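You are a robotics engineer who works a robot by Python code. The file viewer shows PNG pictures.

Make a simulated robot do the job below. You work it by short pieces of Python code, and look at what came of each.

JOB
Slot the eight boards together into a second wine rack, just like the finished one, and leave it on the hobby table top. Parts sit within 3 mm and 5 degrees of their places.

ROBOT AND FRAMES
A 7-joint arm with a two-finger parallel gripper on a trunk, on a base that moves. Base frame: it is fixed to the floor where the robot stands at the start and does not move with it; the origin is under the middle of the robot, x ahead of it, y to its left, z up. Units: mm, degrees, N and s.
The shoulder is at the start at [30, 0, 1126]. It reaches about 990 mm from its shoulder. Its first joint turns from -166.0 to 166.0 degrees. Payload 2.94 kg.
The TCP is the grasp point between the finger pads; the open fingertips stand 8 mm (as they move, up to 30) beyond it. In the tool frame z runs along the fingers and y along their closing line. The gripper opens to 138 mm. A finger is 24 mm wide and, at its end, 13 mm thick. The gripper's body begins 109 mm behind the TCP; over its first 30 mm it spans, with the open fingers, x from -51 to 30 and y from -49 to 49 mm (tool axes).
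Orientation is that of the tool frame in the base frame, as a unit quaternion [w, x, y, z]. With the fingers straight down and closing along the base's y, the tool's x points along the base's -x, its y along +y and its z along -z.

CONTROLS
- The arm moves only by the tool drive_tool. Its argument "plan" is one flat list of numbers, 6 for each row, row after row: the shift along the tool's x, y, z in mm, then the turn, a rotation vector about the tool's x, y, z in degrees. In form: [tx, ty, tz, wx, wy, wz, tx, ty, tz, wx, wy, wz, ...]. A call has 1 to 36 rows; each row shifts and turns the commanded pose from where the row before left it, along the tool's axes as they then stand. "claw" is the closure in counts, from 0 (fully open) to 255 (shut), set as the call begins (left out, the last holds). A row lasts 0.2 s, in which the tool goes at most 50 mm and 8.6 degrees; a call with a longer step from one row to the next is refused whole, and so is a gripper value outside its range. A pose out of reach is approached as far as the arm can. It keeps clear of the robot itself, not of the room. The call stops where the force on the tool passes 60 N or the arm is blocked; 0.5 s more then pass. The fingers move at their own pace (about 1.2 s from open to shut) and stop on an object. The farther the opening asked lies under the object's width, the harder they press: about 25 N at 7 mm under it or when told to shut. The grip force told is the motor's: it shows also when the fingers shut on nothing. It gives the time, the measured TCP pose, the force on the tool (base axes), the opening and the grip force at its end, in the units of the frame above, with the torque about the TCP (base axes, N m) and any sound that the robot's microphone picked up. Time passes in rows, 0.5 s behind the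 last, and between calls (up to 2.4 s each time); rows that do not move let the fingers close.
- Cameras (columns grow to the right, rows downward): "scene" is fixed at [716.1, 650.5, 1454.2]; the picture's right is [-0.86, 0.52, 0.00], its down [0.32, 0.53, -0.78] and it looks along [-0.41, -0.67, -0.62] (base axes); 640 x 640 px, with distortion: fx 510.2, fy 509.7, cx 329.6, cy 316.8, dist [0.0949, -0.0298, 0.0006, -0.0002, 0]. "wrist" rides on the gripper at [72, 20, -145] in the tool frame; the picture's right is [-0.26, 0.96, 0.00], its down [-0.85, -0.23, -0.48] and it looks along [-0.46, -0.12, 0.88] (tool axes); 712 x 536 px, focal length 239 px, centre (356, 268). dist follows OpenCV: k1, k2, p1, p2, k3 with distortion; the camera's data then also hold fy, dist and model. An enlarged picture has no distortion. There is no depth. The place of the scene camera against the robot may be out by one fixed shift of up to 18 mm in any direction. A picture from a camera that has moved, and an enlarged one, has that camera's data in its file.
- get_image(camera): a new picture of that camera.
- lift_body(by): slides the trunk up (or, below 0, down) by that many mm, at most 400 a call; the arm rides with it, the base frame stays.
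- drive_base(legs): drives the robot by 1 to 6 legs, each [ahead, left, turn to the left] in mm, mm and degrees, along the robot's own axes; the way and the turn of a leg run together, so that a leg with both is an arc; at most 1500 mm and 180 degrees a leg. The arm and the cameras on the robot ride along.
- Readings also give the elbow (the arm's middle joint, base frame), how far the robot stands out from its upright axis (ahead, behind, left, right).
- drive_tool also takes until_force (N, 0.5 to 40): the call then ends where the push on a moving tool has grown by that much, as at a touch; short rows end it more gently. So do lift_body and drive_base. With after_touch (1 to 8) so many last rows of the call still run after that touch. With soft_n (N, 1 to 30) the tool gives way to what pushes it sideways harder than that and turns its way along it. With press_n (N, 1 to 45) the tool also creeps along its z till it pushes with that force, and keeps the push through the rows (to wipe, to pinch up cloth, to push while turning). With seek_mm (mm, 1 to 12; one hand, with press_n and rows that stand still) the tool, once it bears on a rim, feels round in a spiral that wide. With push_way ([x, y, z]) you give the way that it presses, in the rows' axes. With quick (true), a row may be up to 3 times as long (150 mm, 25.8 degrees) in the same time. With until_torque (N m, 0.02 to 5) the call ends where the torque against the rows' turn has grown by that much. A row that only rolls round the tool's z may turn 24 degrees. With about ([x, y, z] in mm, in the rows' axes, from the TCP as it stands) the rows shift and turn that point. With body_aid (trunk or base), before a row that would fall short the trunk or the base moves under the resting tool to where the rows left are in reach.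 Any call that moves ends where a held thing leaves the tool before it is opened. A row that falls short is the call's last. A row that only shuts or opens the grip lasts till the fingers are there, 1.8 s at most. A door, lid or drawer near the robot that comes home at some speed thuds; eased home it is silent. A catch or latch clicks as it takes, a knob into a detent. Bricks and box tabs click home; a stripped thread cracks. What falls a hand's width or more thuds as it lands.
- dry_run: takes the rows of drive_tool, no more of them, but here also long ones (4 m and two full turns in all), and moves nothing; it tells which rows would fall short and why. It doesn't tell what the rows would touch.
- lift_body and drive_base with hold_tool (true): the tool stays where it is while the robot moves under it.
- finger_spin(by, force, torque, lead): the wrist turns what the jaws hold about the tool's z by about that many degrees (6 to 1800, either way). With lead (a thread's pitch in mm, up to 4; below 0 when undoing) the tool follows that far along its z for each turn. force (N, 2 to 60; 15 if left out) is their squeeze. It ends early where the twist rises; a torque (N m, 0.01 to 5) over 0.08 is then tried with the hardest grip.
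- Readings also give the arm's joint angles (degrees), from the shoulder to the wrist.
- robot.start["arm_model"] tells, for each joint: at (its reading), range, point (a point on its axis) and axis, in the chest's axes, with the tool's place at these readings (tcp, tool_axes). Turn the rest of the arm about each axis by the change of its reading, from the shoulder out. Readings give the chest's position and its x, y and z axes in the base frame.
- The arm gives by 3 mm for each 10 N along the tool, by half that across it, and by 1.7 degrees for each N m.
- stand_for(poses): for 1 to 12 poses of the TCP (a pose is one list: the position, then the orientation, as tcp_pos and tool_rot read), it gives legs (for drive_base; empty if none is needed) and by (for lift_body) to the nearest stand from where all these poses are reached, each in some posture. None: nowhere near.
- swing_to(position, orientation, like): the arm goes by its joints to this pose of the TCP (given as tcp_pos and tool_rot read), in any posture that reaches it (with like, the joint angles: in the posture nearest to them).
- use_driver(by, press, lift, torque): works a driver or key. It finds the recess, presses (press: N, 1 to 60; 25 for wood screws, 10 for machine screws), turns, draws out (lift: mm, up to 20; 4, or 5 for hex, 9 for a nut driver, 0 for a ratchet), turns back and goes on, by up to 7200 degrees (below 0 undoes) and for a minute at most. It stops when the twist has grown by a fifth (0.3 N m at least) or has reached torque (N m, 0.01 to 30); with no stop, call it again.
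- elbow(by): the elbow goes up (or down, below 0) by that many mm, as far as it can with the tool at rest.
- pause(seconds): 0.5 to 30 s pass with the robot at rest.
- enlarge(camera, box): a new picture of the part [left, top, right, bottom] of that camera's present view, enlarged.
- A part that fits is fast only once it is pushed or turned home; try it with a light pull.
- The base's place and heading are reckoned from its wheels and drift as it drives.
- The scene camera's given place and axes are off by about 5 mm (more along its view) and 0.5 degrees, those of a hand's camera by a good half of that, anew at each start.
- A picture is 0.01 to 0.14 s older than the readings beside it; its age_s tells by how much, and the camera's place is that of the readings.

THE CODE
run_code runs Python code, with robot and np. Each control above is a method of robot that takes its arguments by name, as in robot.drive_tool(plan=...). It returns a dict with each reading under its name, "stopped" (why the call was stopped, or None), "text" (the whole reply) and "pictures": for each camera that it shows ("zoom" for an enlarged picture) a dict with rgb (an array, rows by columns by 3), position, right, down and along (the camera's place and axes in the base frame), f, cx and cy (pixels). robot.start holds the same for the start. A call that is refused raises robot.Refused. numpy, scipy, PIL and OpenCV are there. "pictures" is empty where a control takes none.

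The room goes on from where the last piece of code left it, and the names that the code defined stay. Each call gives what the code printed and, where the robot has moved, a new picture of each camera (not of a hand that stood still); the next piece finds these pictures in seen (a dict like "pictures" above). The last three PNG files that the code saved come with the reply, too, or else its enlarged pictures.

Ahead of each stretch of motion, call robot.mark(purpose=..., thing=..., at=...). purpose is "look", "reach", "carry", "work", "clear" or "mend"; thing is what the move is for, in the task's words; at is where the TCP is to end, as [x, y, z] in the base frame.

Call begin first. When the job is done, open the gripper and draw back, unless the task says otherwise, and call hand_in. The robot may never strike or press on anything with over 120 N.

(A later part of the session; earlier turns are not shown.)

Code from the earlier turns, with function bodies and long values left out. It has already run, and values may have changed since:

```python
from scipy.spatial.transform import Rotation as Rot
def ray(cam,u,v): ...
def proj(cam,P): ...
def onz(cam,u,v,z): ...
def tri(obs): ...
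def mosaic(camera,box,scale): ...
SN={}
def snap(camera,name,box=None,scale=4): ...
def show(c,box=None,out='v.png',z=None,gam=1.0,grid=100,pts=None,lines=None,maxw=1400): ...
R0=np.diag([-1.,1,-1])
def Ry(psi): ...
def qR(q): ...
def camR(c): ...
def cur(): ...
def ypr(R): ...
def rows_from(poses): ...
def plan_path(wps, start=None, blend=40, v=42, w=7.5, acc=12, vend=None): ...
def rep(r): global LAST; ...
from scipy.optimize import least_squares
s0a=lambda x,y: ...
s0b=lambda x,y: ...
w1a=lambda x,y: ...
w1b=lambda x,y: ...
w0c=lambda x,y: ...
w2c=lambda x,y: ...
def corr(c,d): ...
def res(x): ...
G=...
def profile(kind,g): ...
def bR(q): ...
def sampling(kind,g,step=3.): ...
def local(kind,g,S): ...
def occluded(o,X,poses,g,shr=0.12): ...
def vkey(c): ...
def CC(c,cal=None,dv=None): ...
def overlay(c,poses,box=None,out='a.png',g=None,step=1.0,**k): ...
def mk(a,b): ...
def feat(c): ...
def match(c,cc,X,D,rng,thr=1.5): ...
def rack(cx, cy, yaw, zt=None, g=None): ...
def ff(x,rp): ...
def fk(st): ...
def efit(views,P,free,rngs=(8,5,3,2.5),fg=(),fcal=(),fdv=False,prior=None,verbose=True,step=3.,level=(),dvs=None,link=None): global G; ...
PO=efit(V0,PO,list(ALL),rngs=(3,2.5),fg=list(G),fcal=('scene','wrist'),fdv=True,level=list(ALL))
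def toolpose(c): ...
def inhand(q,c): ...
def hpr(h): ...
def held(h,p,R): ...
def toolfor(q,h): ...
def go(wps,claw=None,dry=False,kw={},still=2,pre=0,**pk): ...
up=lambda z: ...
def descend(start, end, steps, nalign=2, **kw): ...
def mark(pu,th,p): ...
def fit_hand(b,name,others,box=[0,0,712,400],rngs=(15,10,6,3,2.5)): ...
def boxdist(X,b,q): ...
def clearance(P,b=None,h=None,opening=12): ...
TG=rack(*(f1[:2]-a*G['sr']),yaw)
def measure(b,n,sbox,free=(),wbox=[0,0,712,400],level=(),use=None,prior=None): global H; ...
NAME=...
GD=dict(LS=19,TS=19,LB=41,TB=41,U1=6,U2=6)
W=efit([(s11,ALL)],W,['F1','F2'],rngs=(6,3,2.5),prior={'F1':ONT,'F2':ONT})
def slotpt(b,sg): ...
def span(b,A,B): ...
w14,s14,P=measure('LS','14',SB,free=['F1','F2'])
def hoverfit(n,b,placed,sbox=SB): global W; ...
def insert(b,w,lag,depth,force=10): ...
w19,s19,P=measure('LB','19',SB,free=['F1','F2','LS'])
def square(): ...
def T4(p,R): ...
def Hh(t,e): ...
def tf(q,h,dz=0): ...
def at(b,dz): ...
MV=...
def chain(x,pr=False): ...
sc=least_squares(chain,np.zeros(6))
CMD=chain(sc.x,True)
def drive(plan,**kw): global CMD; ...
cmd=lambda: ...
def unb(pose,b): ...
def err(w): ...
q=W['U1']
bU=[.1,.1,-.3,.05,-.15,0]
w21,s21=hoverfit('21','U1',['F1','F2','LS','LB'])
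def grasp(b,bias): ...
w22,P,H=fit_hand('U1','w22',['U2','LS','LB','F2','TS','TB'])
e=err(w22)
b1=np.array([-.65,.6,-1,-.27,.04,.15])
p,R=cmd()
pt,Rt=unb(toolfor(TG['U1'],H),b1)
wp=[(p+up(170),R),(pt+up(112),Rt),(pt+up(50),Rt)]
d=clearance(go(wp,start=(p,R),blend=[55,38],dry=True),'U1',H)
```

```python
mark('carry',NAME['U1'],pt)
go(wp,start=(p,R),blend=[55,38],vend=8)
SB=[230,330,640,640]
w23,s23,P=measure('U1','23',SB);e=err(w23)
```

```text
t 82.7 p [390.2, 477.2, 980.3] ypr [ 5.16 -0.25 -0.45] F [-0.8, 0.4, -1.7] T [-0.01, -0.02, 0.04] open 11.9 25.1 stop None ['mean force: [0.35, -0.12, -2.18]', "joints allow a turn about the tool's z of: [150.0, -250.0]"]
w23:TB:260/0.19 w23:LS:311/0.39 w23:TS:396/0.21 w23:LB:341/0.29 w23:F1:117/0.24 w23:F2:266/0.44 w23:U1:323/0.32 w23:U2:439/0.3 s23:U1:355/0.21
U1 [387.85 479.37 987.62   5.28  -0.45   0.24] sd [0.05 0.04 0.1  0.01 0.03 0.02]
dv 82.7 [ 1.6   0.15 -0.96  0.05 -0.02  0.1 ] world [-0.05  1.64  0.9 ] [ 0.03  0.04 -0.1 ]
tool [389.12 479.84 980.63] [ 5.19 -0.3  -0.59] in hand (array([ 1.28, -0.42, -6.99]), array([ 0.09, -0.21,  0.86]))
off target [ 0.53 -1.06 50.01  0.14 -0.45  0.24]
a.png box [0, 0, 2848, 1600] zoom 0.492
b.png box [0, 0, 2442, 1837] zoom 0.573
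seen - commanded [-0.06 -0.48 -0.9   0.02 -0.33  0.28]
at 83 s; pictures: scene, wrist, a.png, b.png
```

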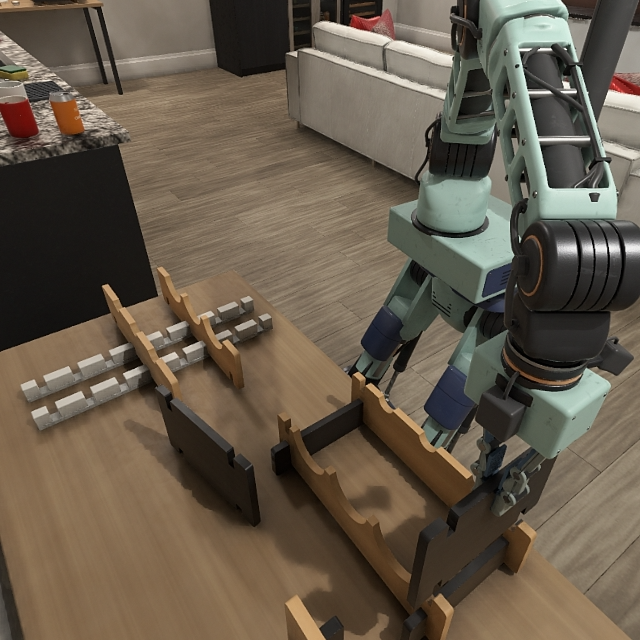

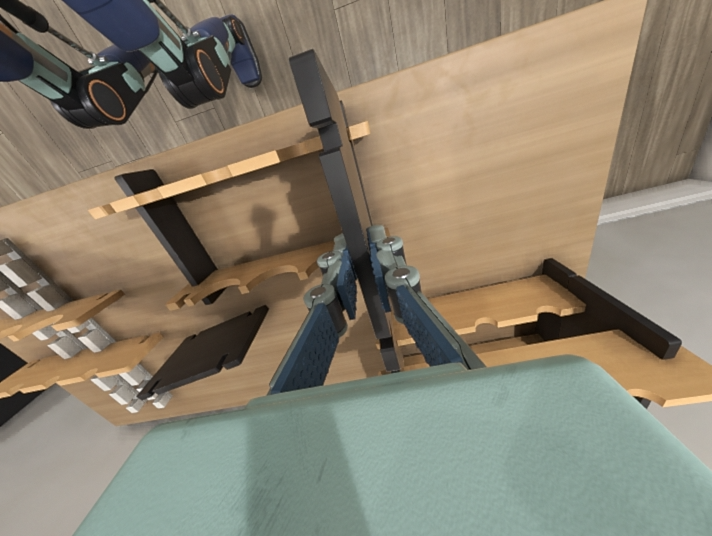

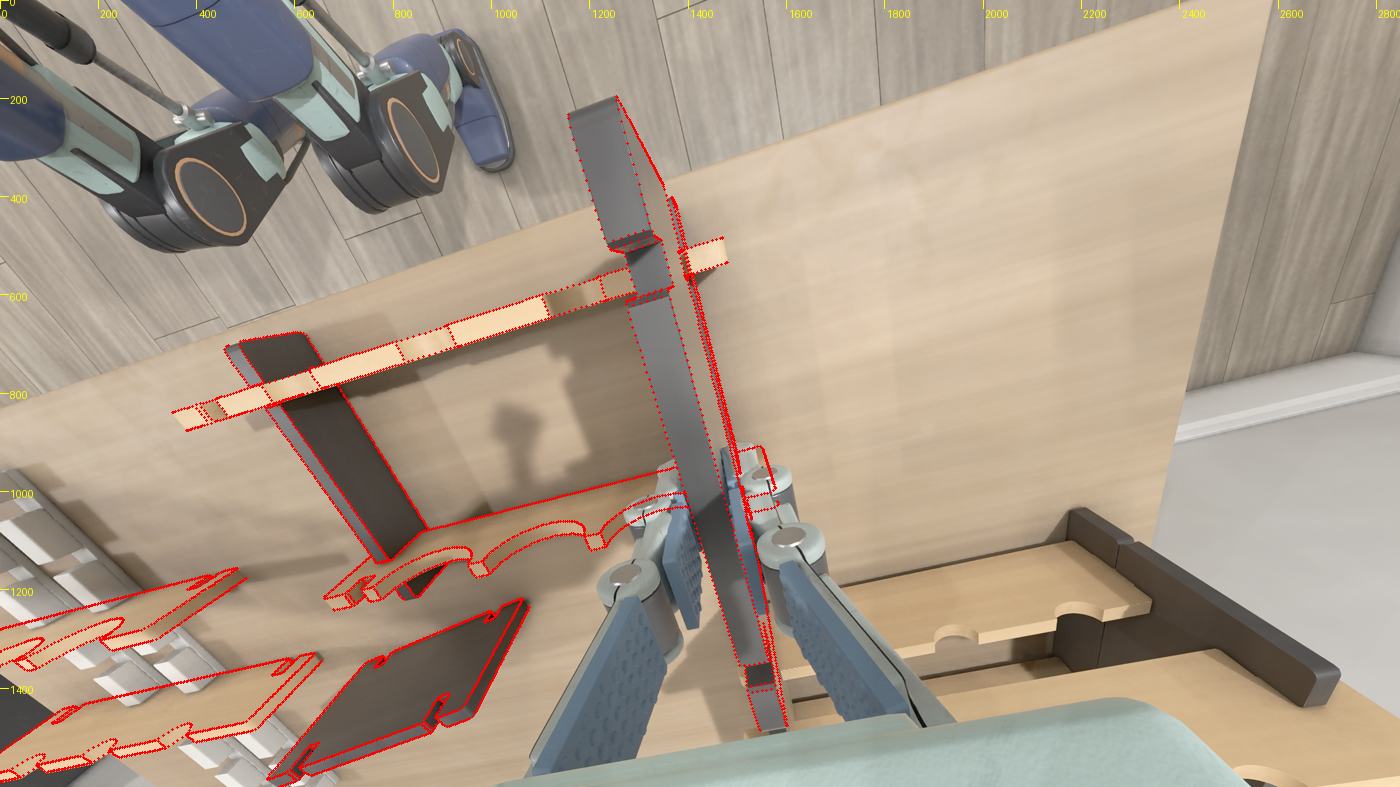

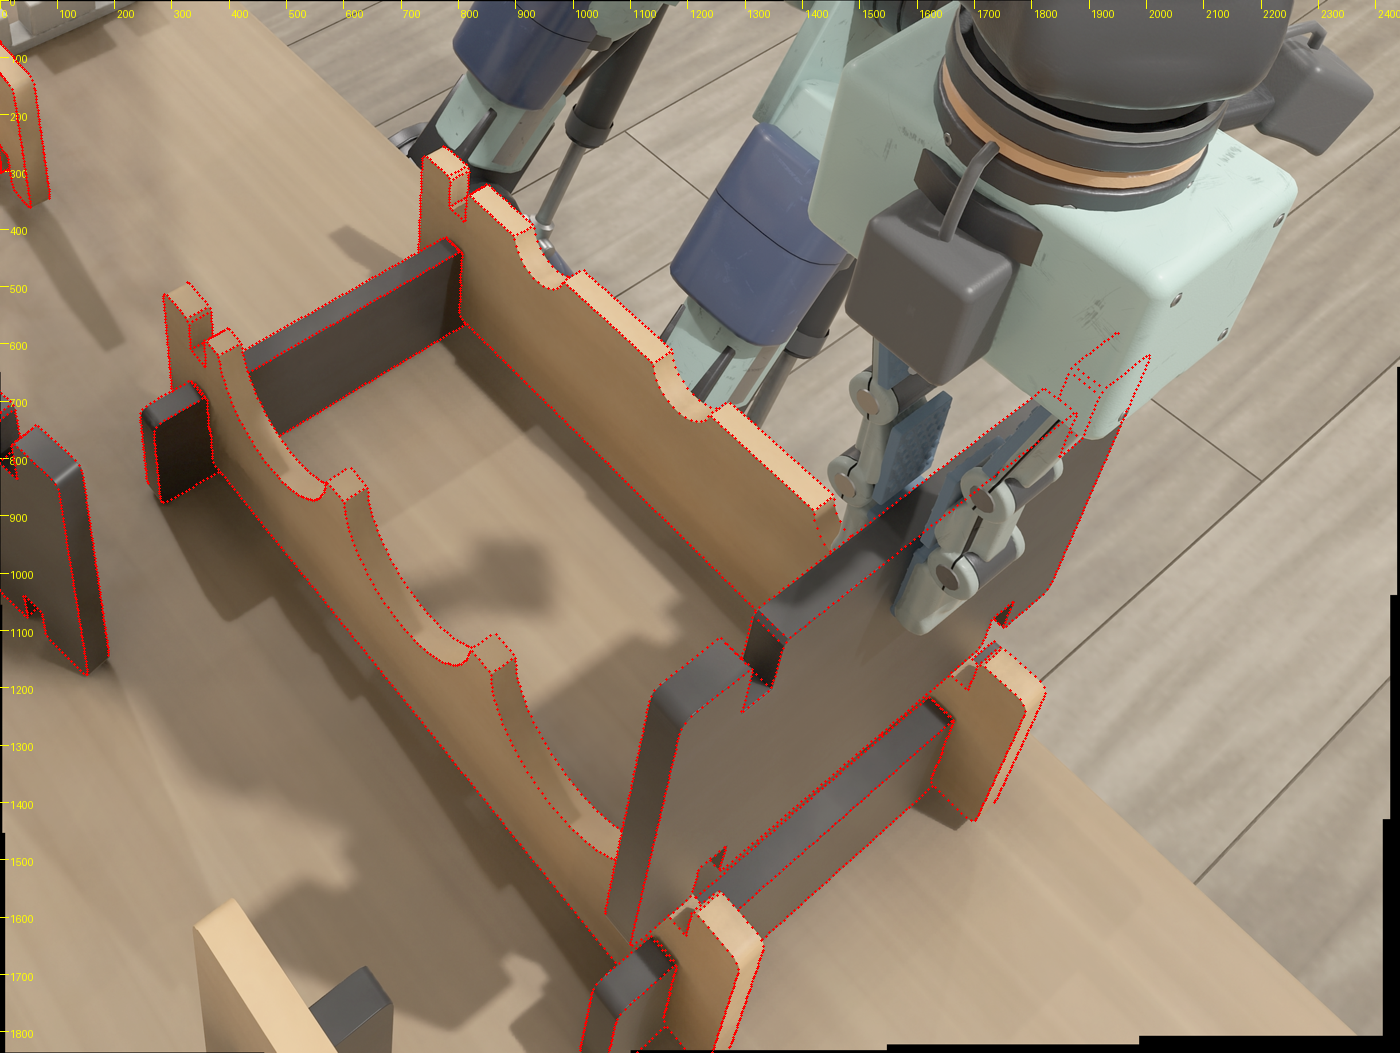

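```python
def bottom_off(b,P):
    h=G['Hu'] if b[0]=='U' else G['Hr'];s=G['sb'] if b[0]=='U' else G['sr']
    o=[(P[b][:3]+bR(P[b])@[sg*s,0,-h])-(TG[b][:3]+bR(TG[b])@[sg*s,0,-h]) for sg in(-1,1)];print('slots off',o);return o
bottom_off('U1',P)
bb=.35*b1+.65*e
r=descend(cmd(),unb(toolfor(TG['U1'],H),bb),[2.5,2.5,2.5,0])
w24,s24,P=measure('U1','24',SB);e=err(w24);bottom_off('U1',P)
```

```text
slots off [array([ 1.58, -0.55, 49.42]), array([ 1.55, -0.19, 50.61])]
t 83.6 p [388.1, 480.4, 973.8] ypr [ 5.27  0.07 -0.92] F [-1.0, -0.3, -1.9] T [-0.02, 0.0, 0.02] open 11.9 24.7 stop None ["joints allow a turn about the tool's z of: [150.0, -250.0]"]
w24:TB:260/0.19 w24:LS:315/0.38 w24:TS:400/0.2 w24:LB:337/0.29 w24:F1:117/0.2 w24:F2:266/0.44 w24:U1:325/0.26 w24:U2:430/0.27 s24:U1:344/0.19
U1 [387.26 480.93 980.6    5.29  -0.12  -0.2 ] sd [0.05 0.04 0.1  0.01 0.03 0.02]
dv 83.6 [ 2.27  0.31 -0.63 -0.04 -0.17 -0.03] world [0.36 2.25 0.67] [-0.17 -0.01 -0.05]
tool [388.49 481.34 973.63] [ 5.2  -0.   -1.08] in hand (array([ 1.28, -0.43, -6.96]), array([ 0.09, -0.22,  0.87]))
off target [-0.07  0.49 42.98  0.15 -0.12 -0.2 ]
a.png box [0, 0, 2848, 1600] zoom 0.492
b.png box [0, 0, 2442, 1837] zoom 0.573
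seen - commanded [-0.32  0.38 -0.4  -0.28 -0.33  0.39]
slots off [array([ 0.28, -0.16, 42.83]), array([ 0.25,  0.23, 43.14])]
at 84 s; pictures: scene, wrist, a.png, b.png
```

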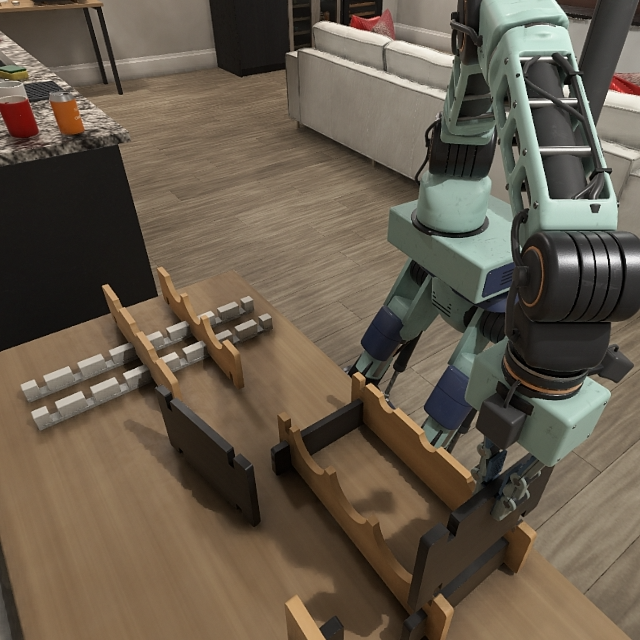

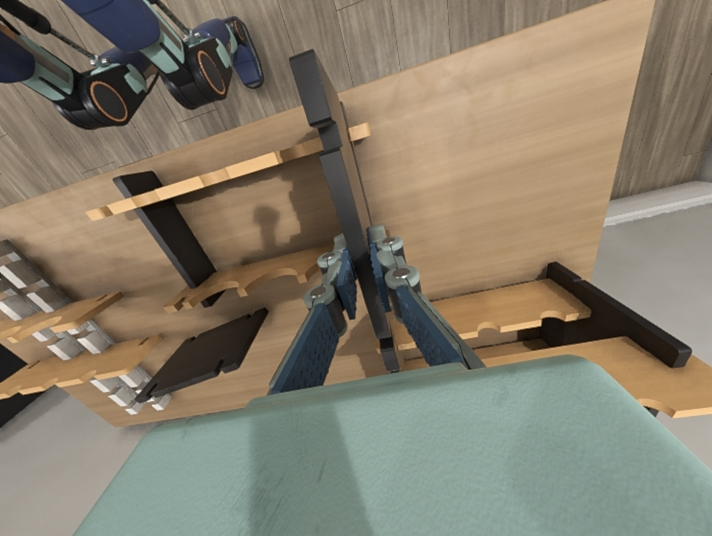

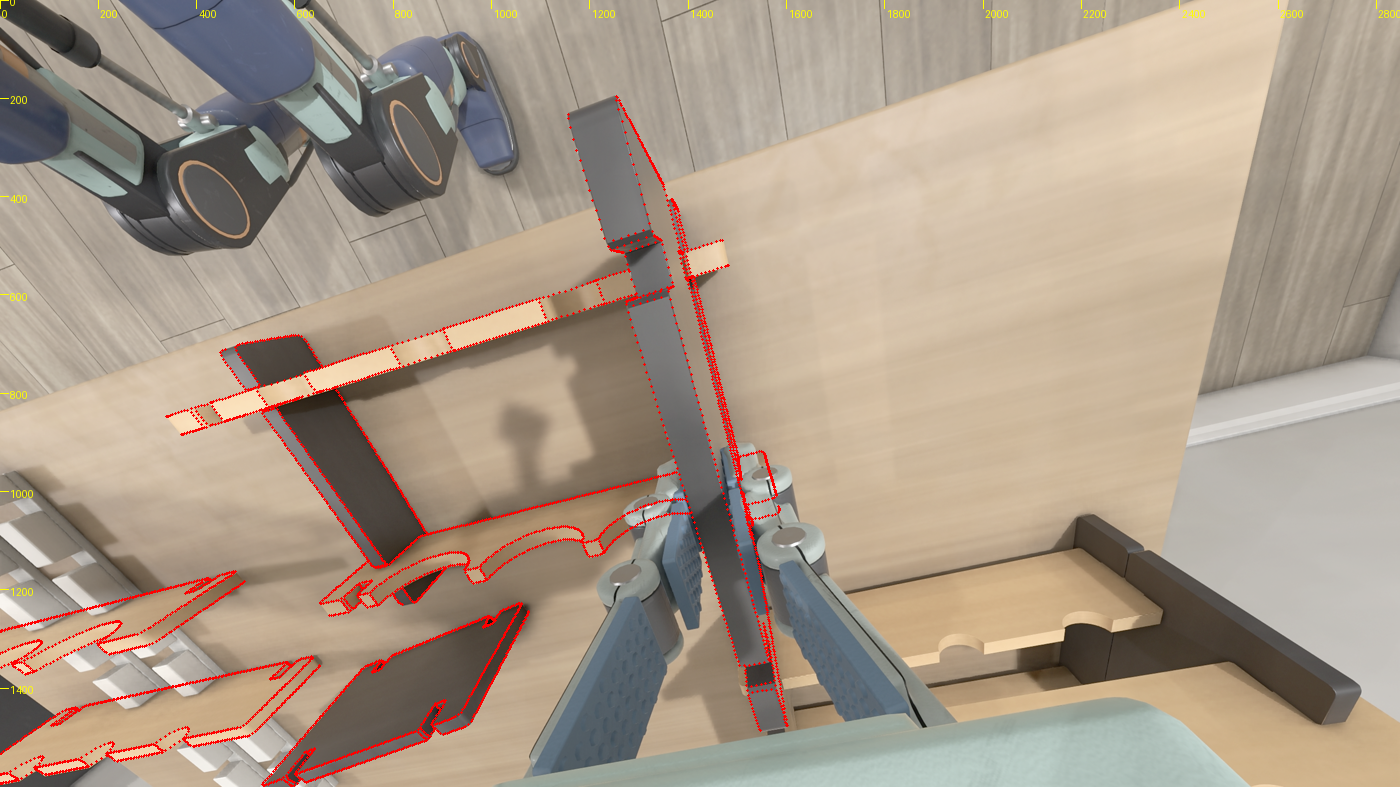

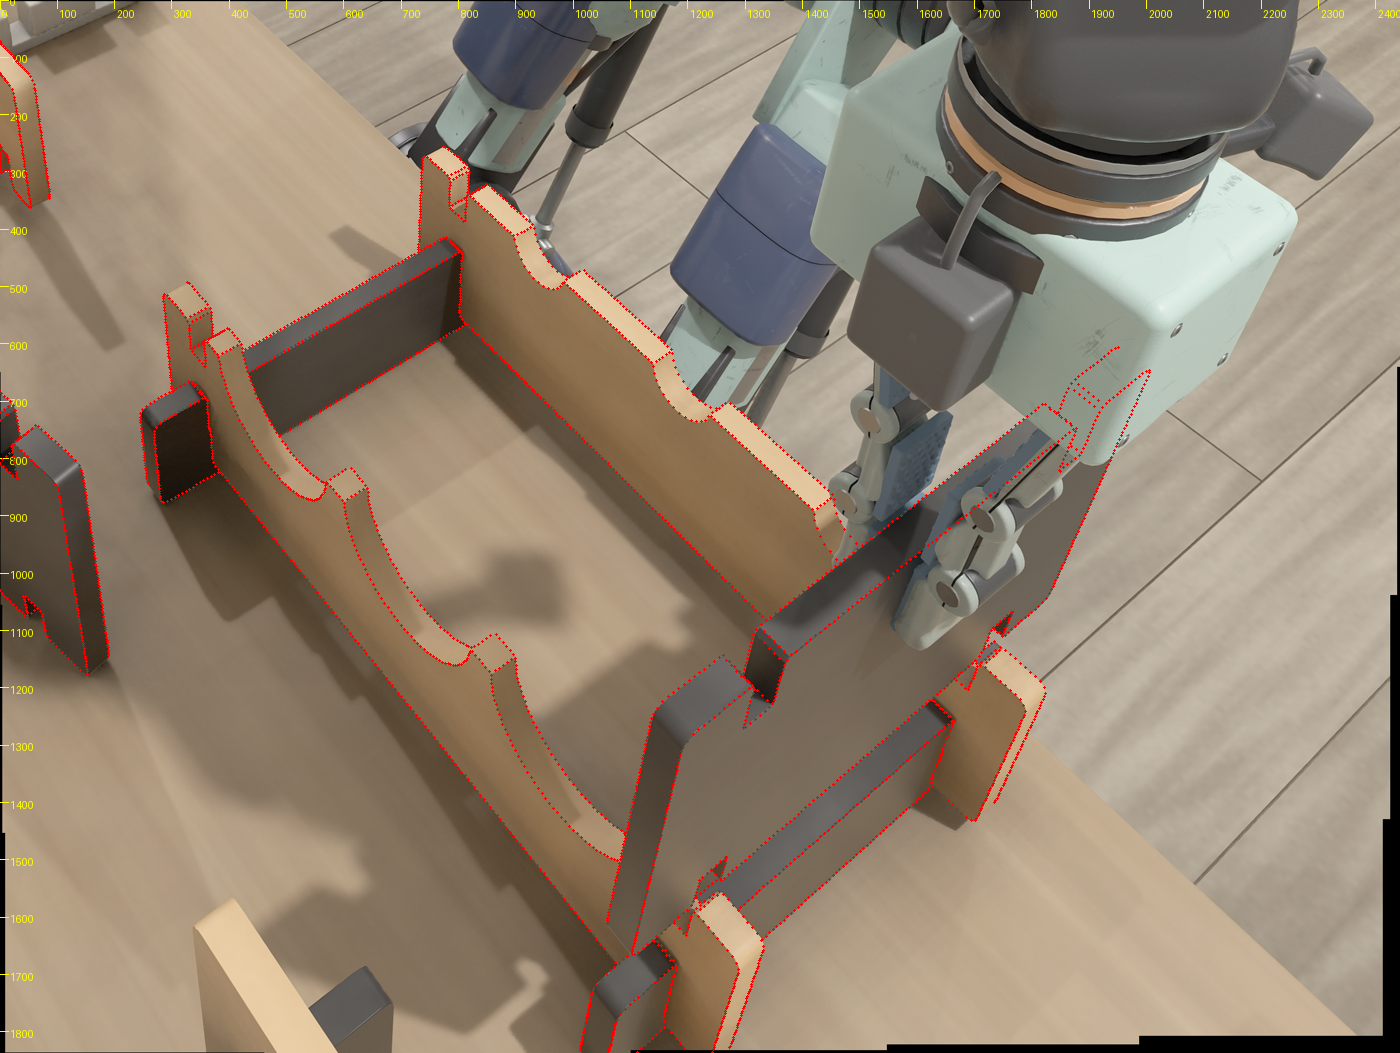

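```python
def stroke(dist,end=None,force=10):
    n=int(np.ceil((dist-11)/4));steps=[3,3]+[(dist-11)/n]*n+[2.5,2,1.5]+[1.3]*5
    return descend(cmd(),end or cmd(),steps,until_force=force)
r=stroke(P['U1'][2]-TG['U1'][2])
PR={k:np.array([30,30,.15,30,.1,.3]) for k in('F1','F2','LS','LB')}
w25,s25,P=measure('U1','25',SB,free=['F1','F2','LS','LB'],prior=PR);e=err(w25)
W.update({k:P[k] for k in('LS','LB','F1','F2','U1')});square()
```

```text
t 87.5 p [389.0, 479.8, 931.2] ypr [ 4.82  0.19 -0.93] F [-0.6, -1.5, 0.4] T [-0.05, -0.04, 0.07] open 11.9 24.5 stop stopped in row 17: the force on the tool changed by as much as was asked; the commanded pose now lies on the row's line, as far along as the tool got ["joints allow a turn about the tool's z of: [150.0, -250.0]", "stopped in row 17: the force on the tool changed by as much as was asked; the commanded pose now lies on the row's line, as far along as the tool got"]
w25:TB:190/0.24 w25:LS:317/0.39 w25:TS:192/0.17 w25:LB:313/0.28 w25:F1:67/0.22 w25:F2:263/0.42 w25:U1:308/0.31 w25:U2:252/0.19 s25:F1:122/0.2 s25:F2:223/0.31 s25:LS:427/0.1 s25:LB:451/0.2 s25:U1:293/0.3
U1 [387.03 481.46 937.97   4.95   0.03  -0.37] sd [0.06 0.05 0.13 0.01 0.05 0.02]
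F1 [386.99 480.39 797.84   5.17  -0.05   0.25] sd [0.16 0.07 0.15 0.04 0.09 0.07]
F2 [415.02 181.35 797.52   5.14   0.06  -0.2 ] sd [0.06 0.09 0.1  0.06 0.07 0.08]
LS [326.29 324.45 837.8   95.32   0.     0.11] sd [0.04 0.04 0.07 0.01 0.03 0.04]
LB [475.91 337.59 837.76  95.28   0.     0.12] sd [0.04 0.04 0.08 0.01 0.03 0.03]
dv 87.5 [ 1.67 -0.57  1.34 -0.05 -0.01 -0.05] world [ 0.42  1.6  -1.48] [-0.04 -0.04  0.04]
tool [388.29 481.72 930.96] [ 4.82  0.18 -1.03] in hand (array([ 1.31, -0.28, -7.  ]), array([ 0.13, -0.23,  0.63]))
off target [-0.29  1.02  0.35 -0.19  0.03 -0.37]
a.png box [0, 0, 2848, 1600] zoom 0.492
b.png box [0, 0, 2442, 1837] zoom 0.573
seen - commanded [-0.52  0.75 -0.64 -0.24 -0.15  0.01]
rail offset -0.73 feet skew -0.13 -0.16 F2 in F1 [   0.95 -300.35    1.  ]
at 87 s; pictures: scene, wrist, a.png, b.png
```

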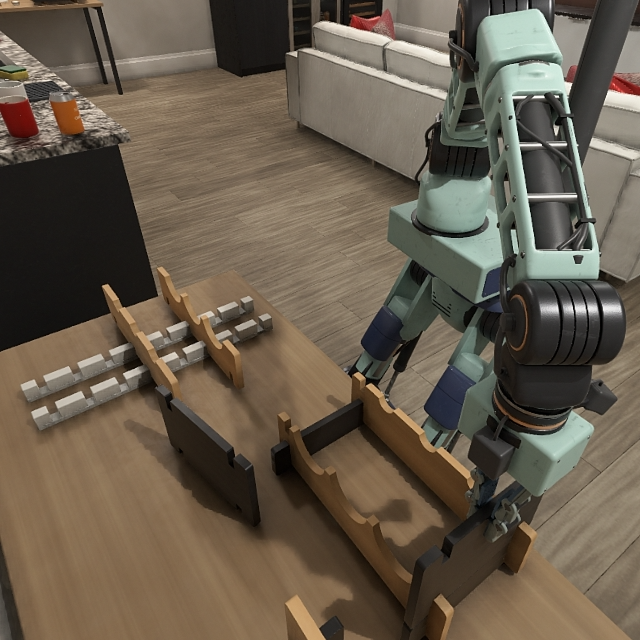

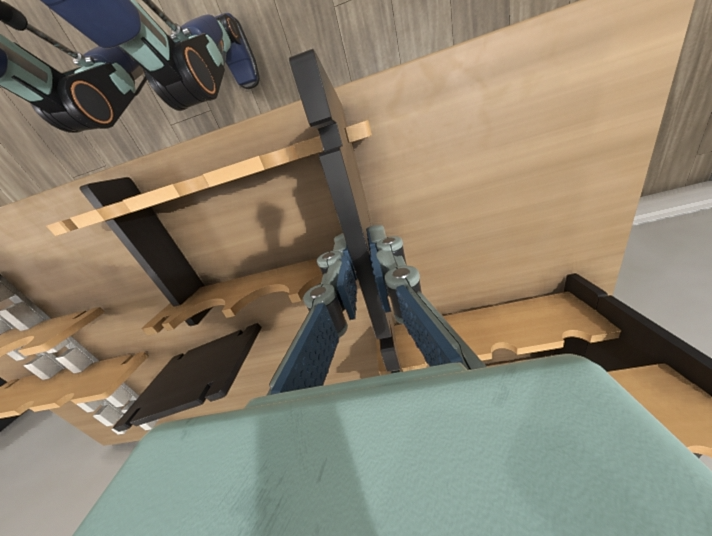

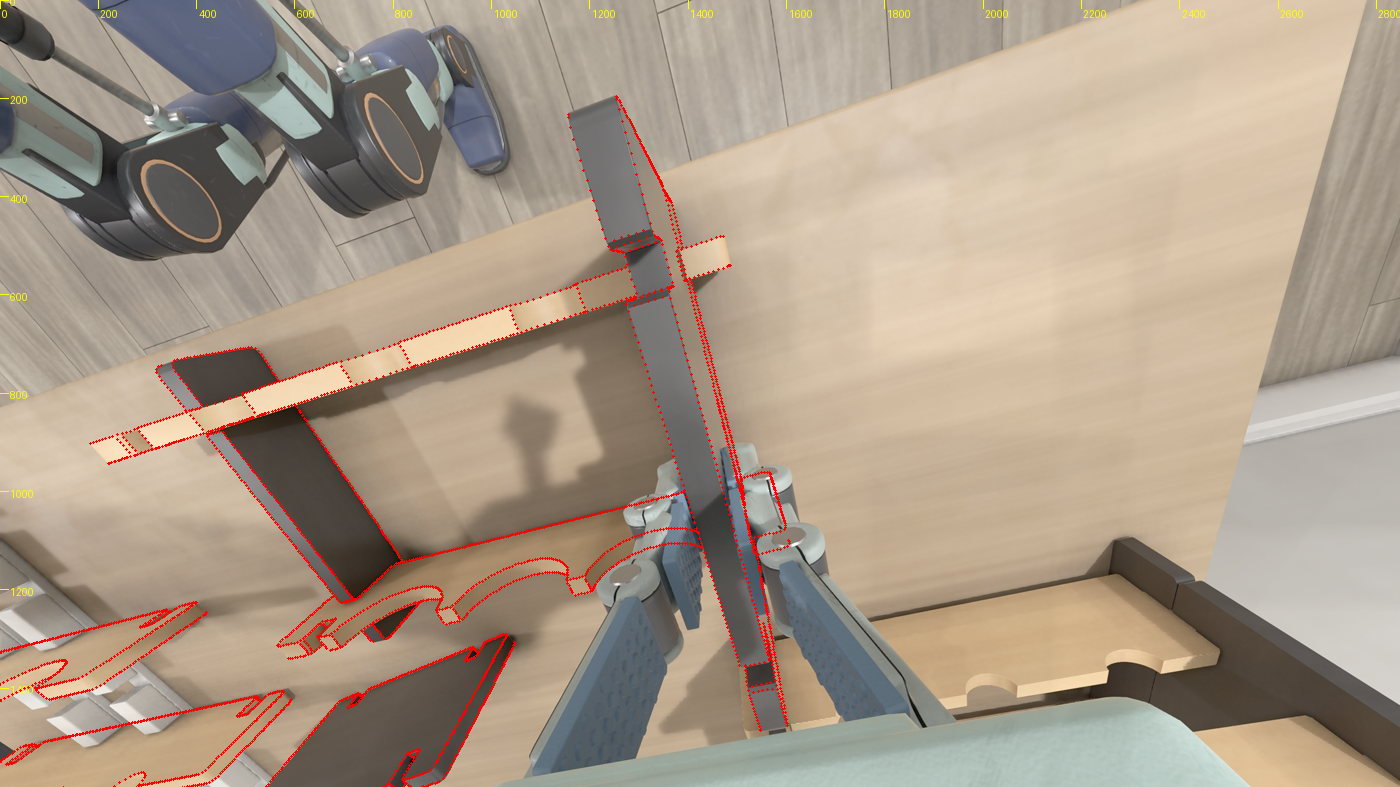

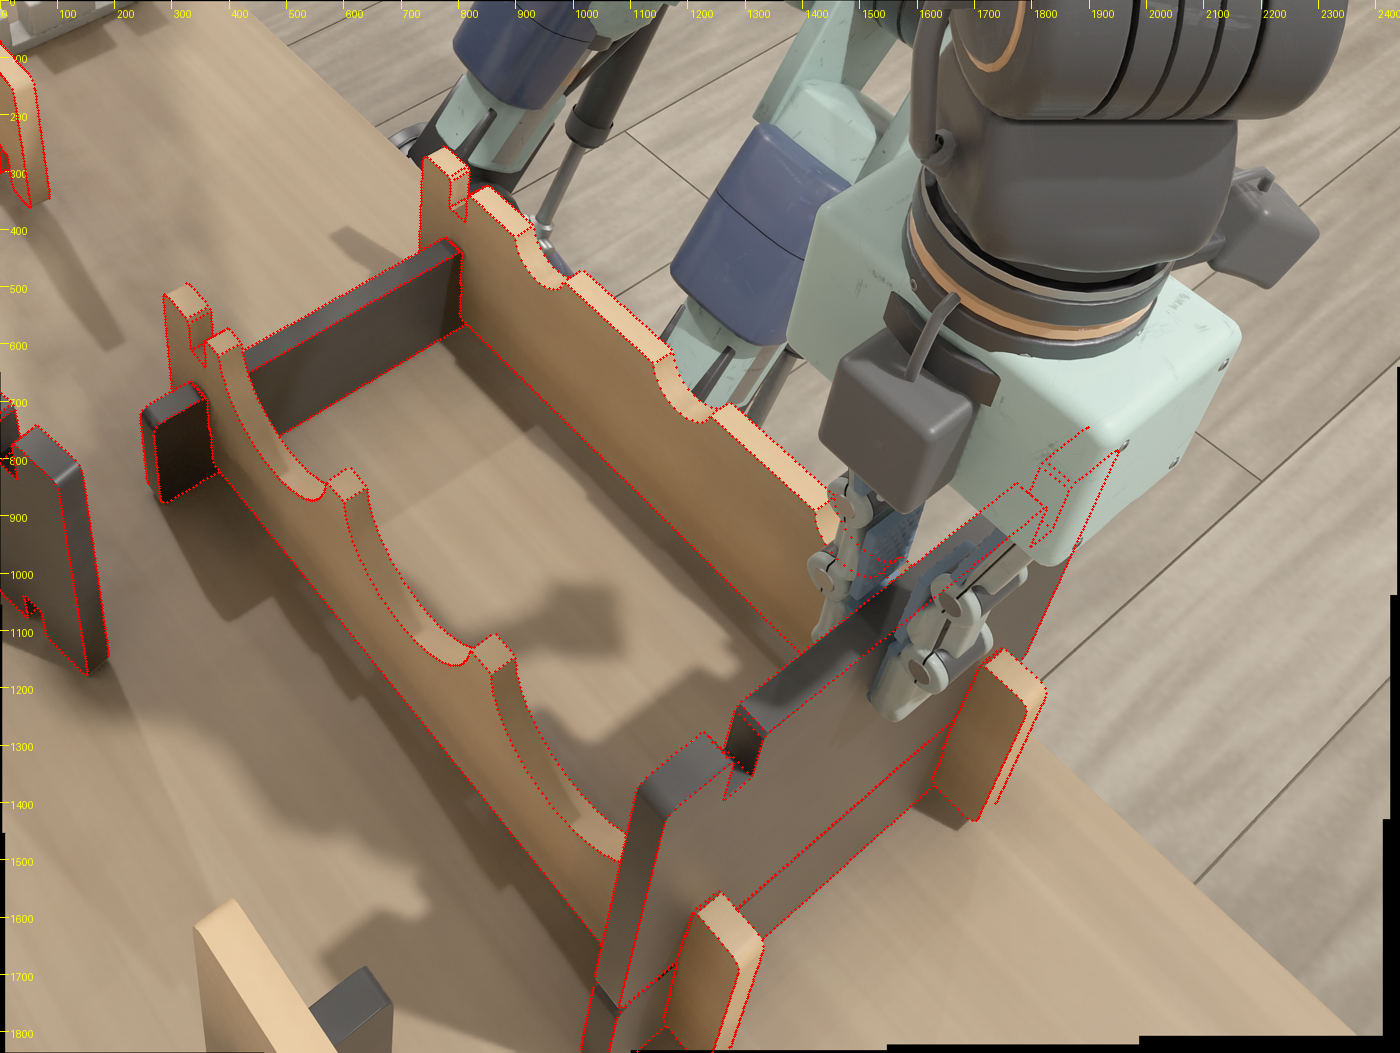

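```python
CMD[2,3]=toolpose(w25)[0][2]+.5
p,R=cmd();q=W['U2'];bU=[.5,.1,-.9,-.2,-.28,-.1]
wp=[(p+up(85),R),unb((q[:3]+up(125),Ry(q[3])),bU),unb((q[:3]+up(45),Ry(q[3])),bU)]
d=clearance(go(wp,start=(p,R),blend=[42,50],dry=True),opening=36);assert min(d.values())>10
mark('clear',NAME['U1'],p)
drive([0.]*6,claw=190)
mark('reach',NAME['U2'],q[:3]-up(GD['U2']))
go(wp,start=(p,R),blend=[42,50],vend=9)
w26,s26=hoverfit('26','U2',['F1','F2','LS','LB','U1'],SB);e=err(w26);square()
```

```text
22 every row is in reach
20 rows; clearance {'TB': 165.6, 'LS': 85.1, 'TS': 135.6, 'LB': 82.8, 'F1': 103.9, 'F2': 113.8, 'U1': 10.8, 'U2': 19.5, 'ref': 156.4}
t 88.0 p [388.3, 480.3, 929.9] ypr [ 4.82  0.19 -0.93] F [0.3, 0.9, -0.8] T [-0.01, 0.01, -0.02] open 35.9 0.0 stop None ['mean force: [-0.17, -0.48, 0.27]', "joints allow a turn about the tool's z of: [150.0, -250.0]"]
t 92.7 p [612.6, 151.1, 923.9] ypr [105.53   0.14  -0.18] F [-1.1, 0.2, 0.1] T [-0.02, 0.03, 0.03] open 35.9 0.0 stop None ['mean force: [0.03, 0.2, -0.05]', "joints allow a turn about the tool's z of: [290.0, -110.0]"]
s26:F1:114/0.19 s26:F2:223/0.3 s26:LS:453/0.11 s26:LB:458/0.19 s26:U1:419/0.27
F1 [387.1  480.44 797.84   5.19  -0.05   0.23] sd [0.18 0.07 0.1  0.05 0.1  0.08]
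F2 [415.11 181.36 797.51   5.13   0.07  -0.15] sd [0.08 0.09 0.1  0.07 0.08 0.09]
LS [326.23 324.41 837.78  95.32  -0.01   0.06] sd [0.07 0.05 0.09 0.02 0.04 0.04]
LB [475.81 337.55 837.72  95.28   0.01   0.05] sd [0.05 0.05 0.09 0.02 0.04 0.04]
U1 [387.03 480.68 937.97   4.94   0.02   0.  ] sd [0.07 0.04 0.09 0.01 0.04 0.02]
w26:F2:207/0.39 w26:TB:81/0.33 w26:LS:328/0.12 w26:TS:94/0.4 w26:LB:214/0.17 w26:U2:393/0.37
dv 92.7 [ 0.2   0.35  0.75 -0.03  0.01  0.  ] world [-0.2   0.66 -0.5 ] [0.03 0.01 0.  ]
tool [612.78 151.19 922.96] [105.59   0.09  -0.04] board [613.17 150.9  877.2  105.69  -0.03  -0.05]
a.png box [0, 0, 2848, 1600] zoom 0.492
b.png box [0, 0, 2442, 1837] zoom 0.573
seen - commanded [ 0.11  0.4  -0.14 -0.24 -0.19 -0.2 ]
rail offset -0.73 feet skew -0.1 -0.16 F2 in F1 [   0.82 -300.39    0.87]
at 93 s; pictures: scene, wrist, a.png, b.png
```

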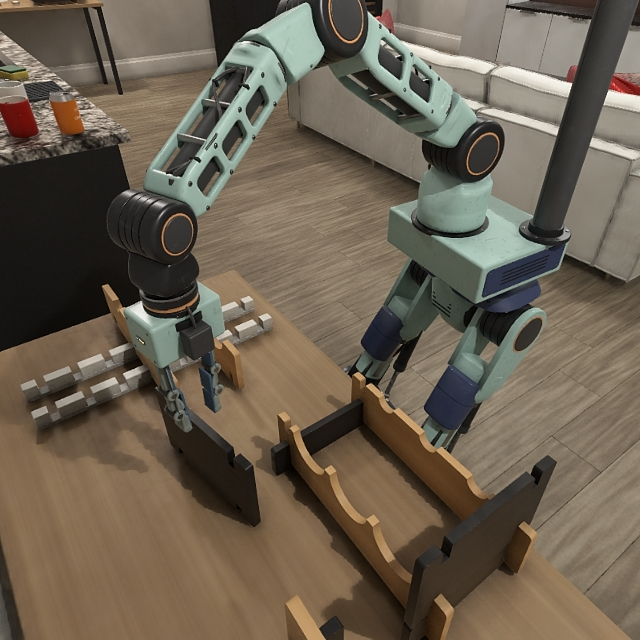

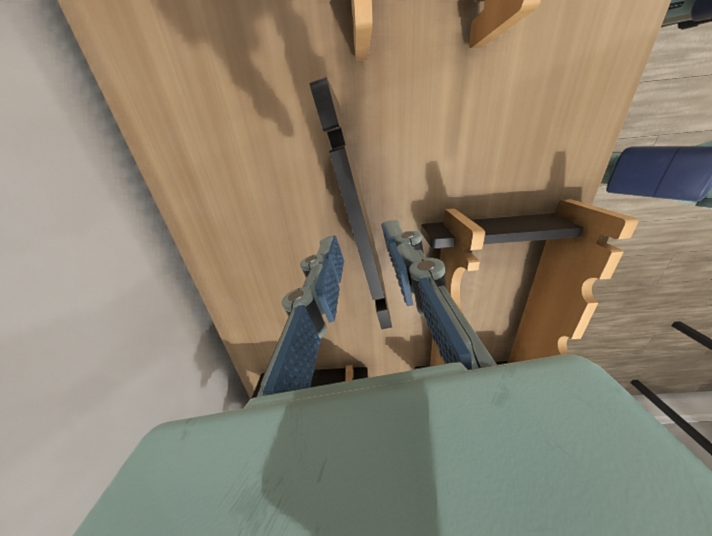

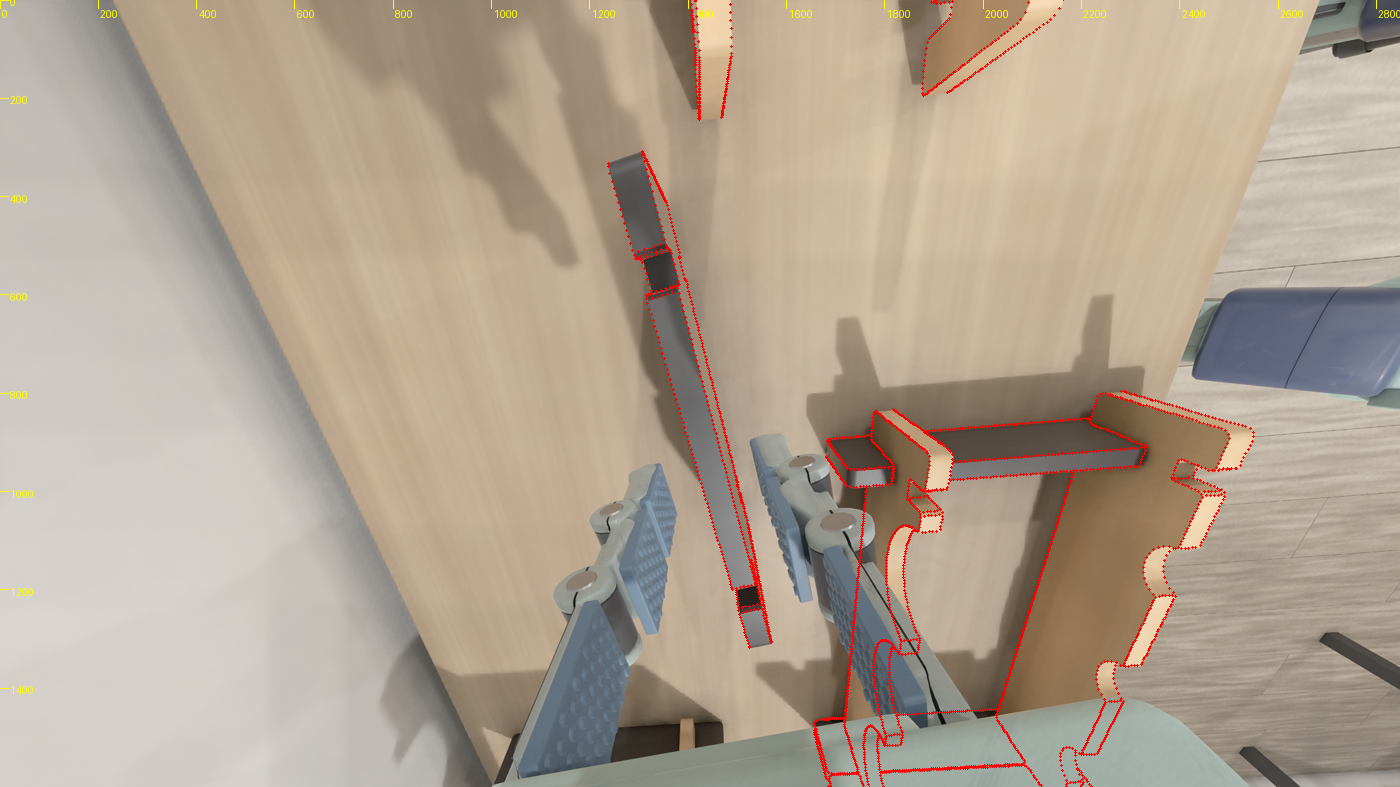

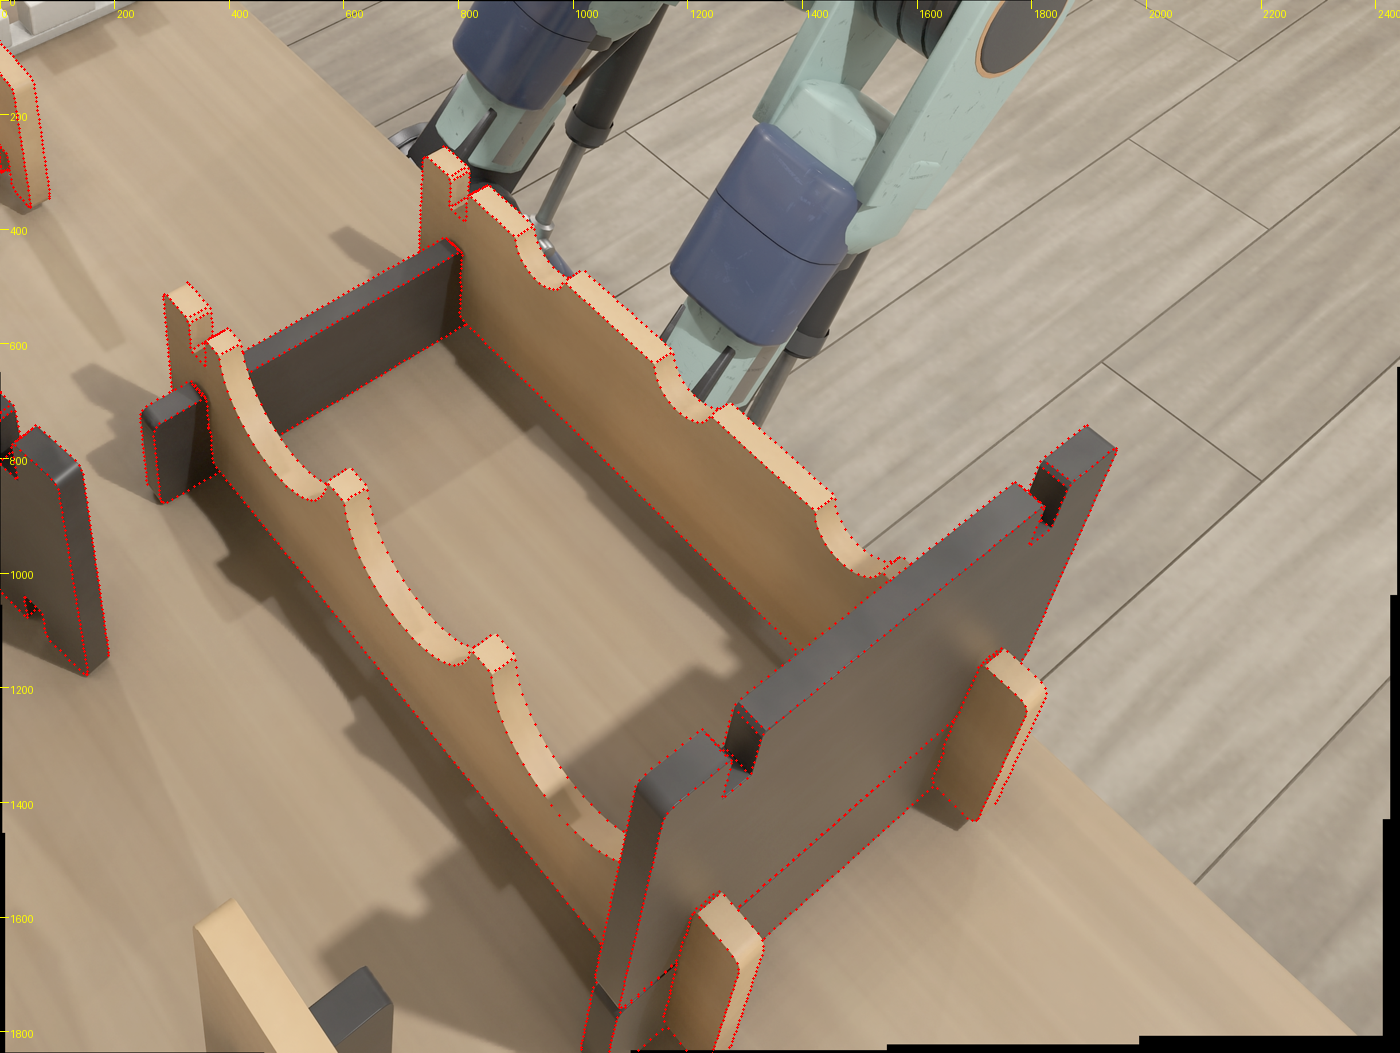

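```python
grasp('U2',.5*e+.5*np.array(bU))
w27,P,H=fit_hand('U2','w27',['LS','LB','F2','TS','TB']);e=err(w27)
overlay(w27,P,None,'a.png',gam=.7,step=2,grid=200)
TG['U2']=span('U2',slotpt('LS',-1),slotpt('LB',-1));TG['U2'][3]=5.35
b2=np.array([-.1,.45,0,-.1,-.1,0])
p,R=cmd();pt,Rt=unb(toolfor(TG['U2'],H),b2)
wp=[(p+up(155),R),(pt+up(100),Rt),(pt+up(50),Rt)]
d=clearance(go(wp,start=(p,R),blend=[70,35],dry=True),'U2',H)
```

```text
t 94.0 p [614.2, 150.3, 870.2] ypr [105.85   0.34   0.12] F [-0.3, -0.2, 0.0] T [0.0, 0.0, -0.03] open 35.9 0.0 stop None ["joints allow a turn about the tool's z of: [290.0, -110.0]"]
t 94.8 p [614.2, 150.1, 870.4] ypr [105.85   0.34   0.12] F [-0.3, 0.1, -0.6] T [0.03, 0.0, 0.01] open 12.1 24.6 stop None ['mean force: [-0.07, -0.02, 0.29]', "joints allow a turn about the tool's z of: [290.0, -110.0]"]
w27:U2:303/0.25 w27:LS:291/0.18 w27:LB:233/0.18 w27:F2:204/0.45 w27:TS:59/0.5 w27:TB:37/0.48
U2 [613.86 151.03 877.33 105.67  -0.03   0.32] sd [0.06 0.11 0.19 0.02 0.11 0.05]
dv 94.8 [ 0.29 -0.63  0.14 -0.06 -0.1  -0.01] world [-0.29 -0.49 -0.42] [ 0.06 -0.09 -0.04]
tool [613.97 150.44 870.77] [105.84   0.17   0.16] in hand (array([-0.63, -0.04, -6.56]), array([-0.16,  0.17,  0.2 ]))
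seen - commanded [ 1.1  -0.21 -0.95 -0.06 -0.06 -0.  ]
a.png box [0, 0, 2848, 1600] zoom 0.492
slots apart 150.06262310635955 dz -0.03487044815551599 target [414.89 181.34 937.59   5.02   0.     0.  ]
23 every row is in reach
21 rows; clearance {'TB': 86.1, 'LS': 10.8, 'TS': 38.8, 'LB': 10.6, 'F1': 242.3, 'F2': 50.8, 'U1': 229.3, 'ref': 194.0}
at 95 s; pictures: scene, wrist, a.png
```

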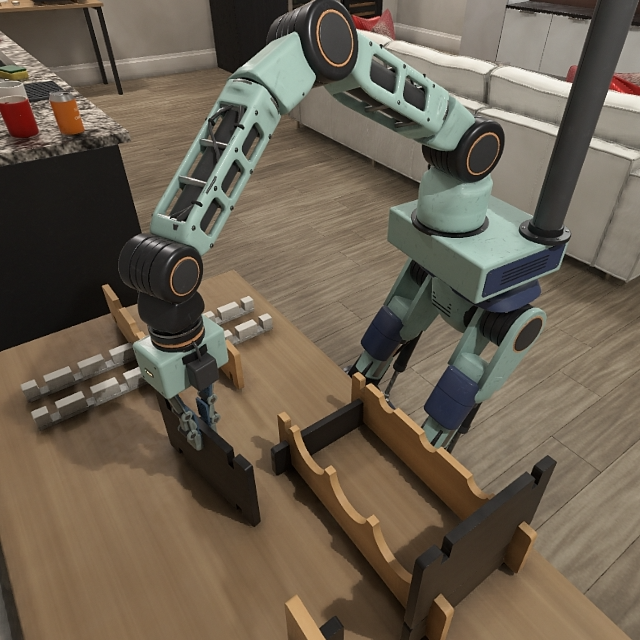

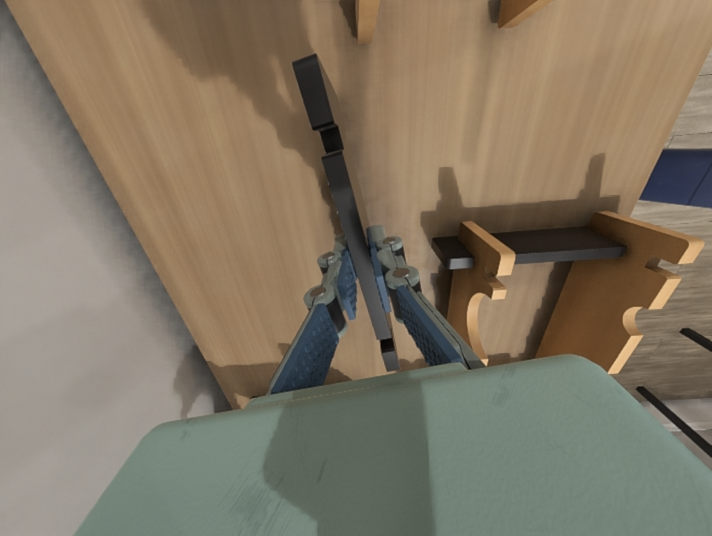

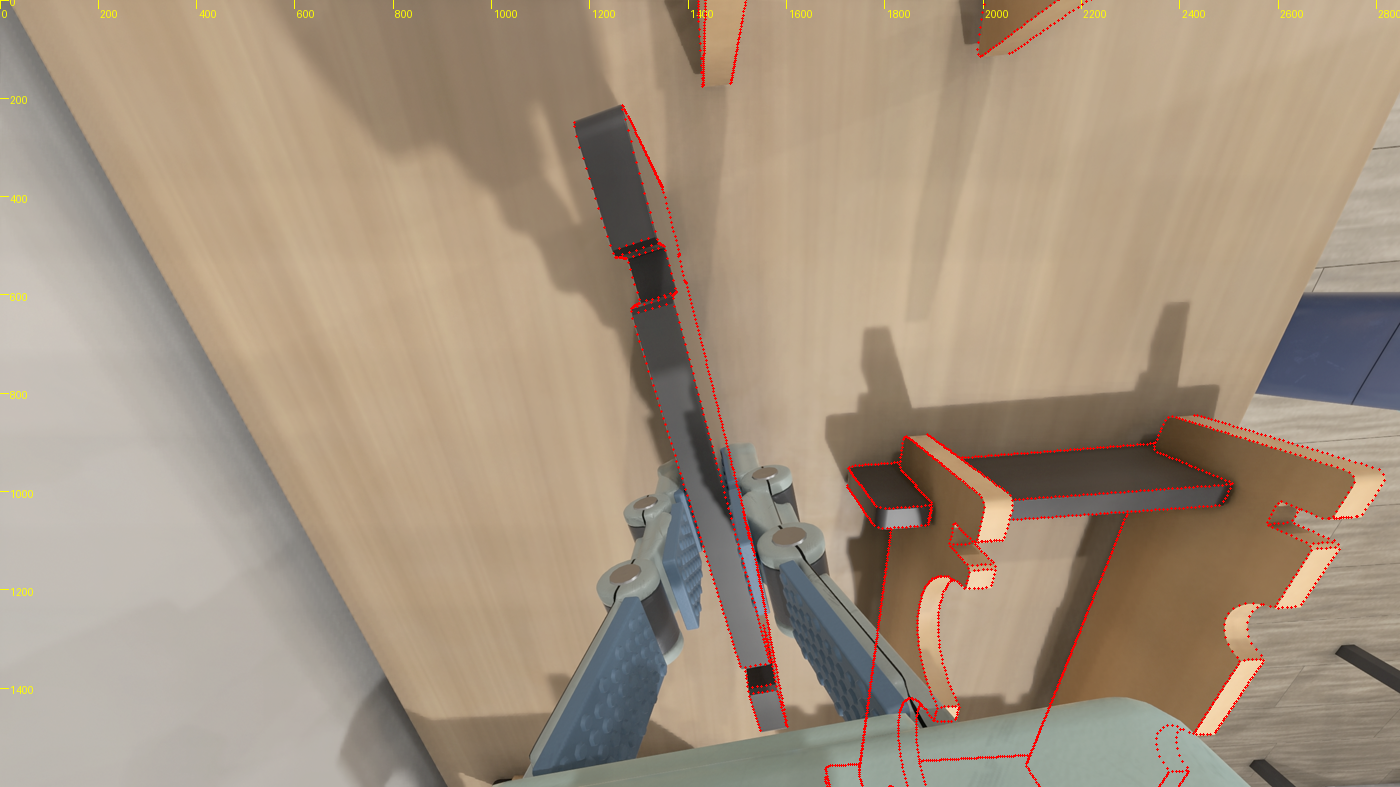

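```python
mark('carry',NAME['U2'],pt)
go(wp,start=(p,R),blend=[70,35],vend=8)
SB=[230,270,600,640]
w28,s28,P=measure('U2','28',SB);e=err(w28);bottom_off('U2',P)
```

```text
t 99.7 p [414.0, 179.3, 980.2] ypr [ 5.62 -0.24 -0.22] F [0.1, -0.1, -2.8] T [0.01, 0.03, 0.02] open 12.1 24.9 stop None ['mean force: [0.19, -0.04, -2.48]', "joints allow a turn about the tool's z of: [160.0, -250.0]"]
w28:TB:455/0.29 w28:LS:264/0.47 w28:TS:480/0.17 w28:LB:291/0.19 w28:F1:161/0.44 w28:F2:101/0.34 w28:U1:137/0.33 w28:U2:320/0.25 s28:U2:429/0.38
U2 [414.75 180.42 986.35   5.5   -0.05  -0.21] sd [0.05 0.06 0.06 0.01 0.03 0.02]
dv 99.7 [ 0.99 -0.26  0.38  0.05 -0.13  0.1 ] world [ 0.12  0.98 -0.46] [-0.06  0.06 -0.15]
tool [414.16 180.32 979.84] [ 5.54 -0.25 -0.36] in hand (array([-0.63, -0.01, -6.52]), array([-0.04,  0.16,  0.18]))
off target [-0.14 -0.92 48.76  0.15 -0.05 -0.21]
a.png box [0, 0, 2848, 1600] zoom 0.492
b.png box [0, 0, 2208, 2188] zoom 0.503
seen - commanded [-0.23 -0.53 -1.2  -0.28 -0.16  0.03]
slots off [array([ 0.05, -1.6 , 48.69]), array([ 0.01, -1.22, 48.83])]
at 100 s; pictures: scene, wrist, a.png, b.png
```

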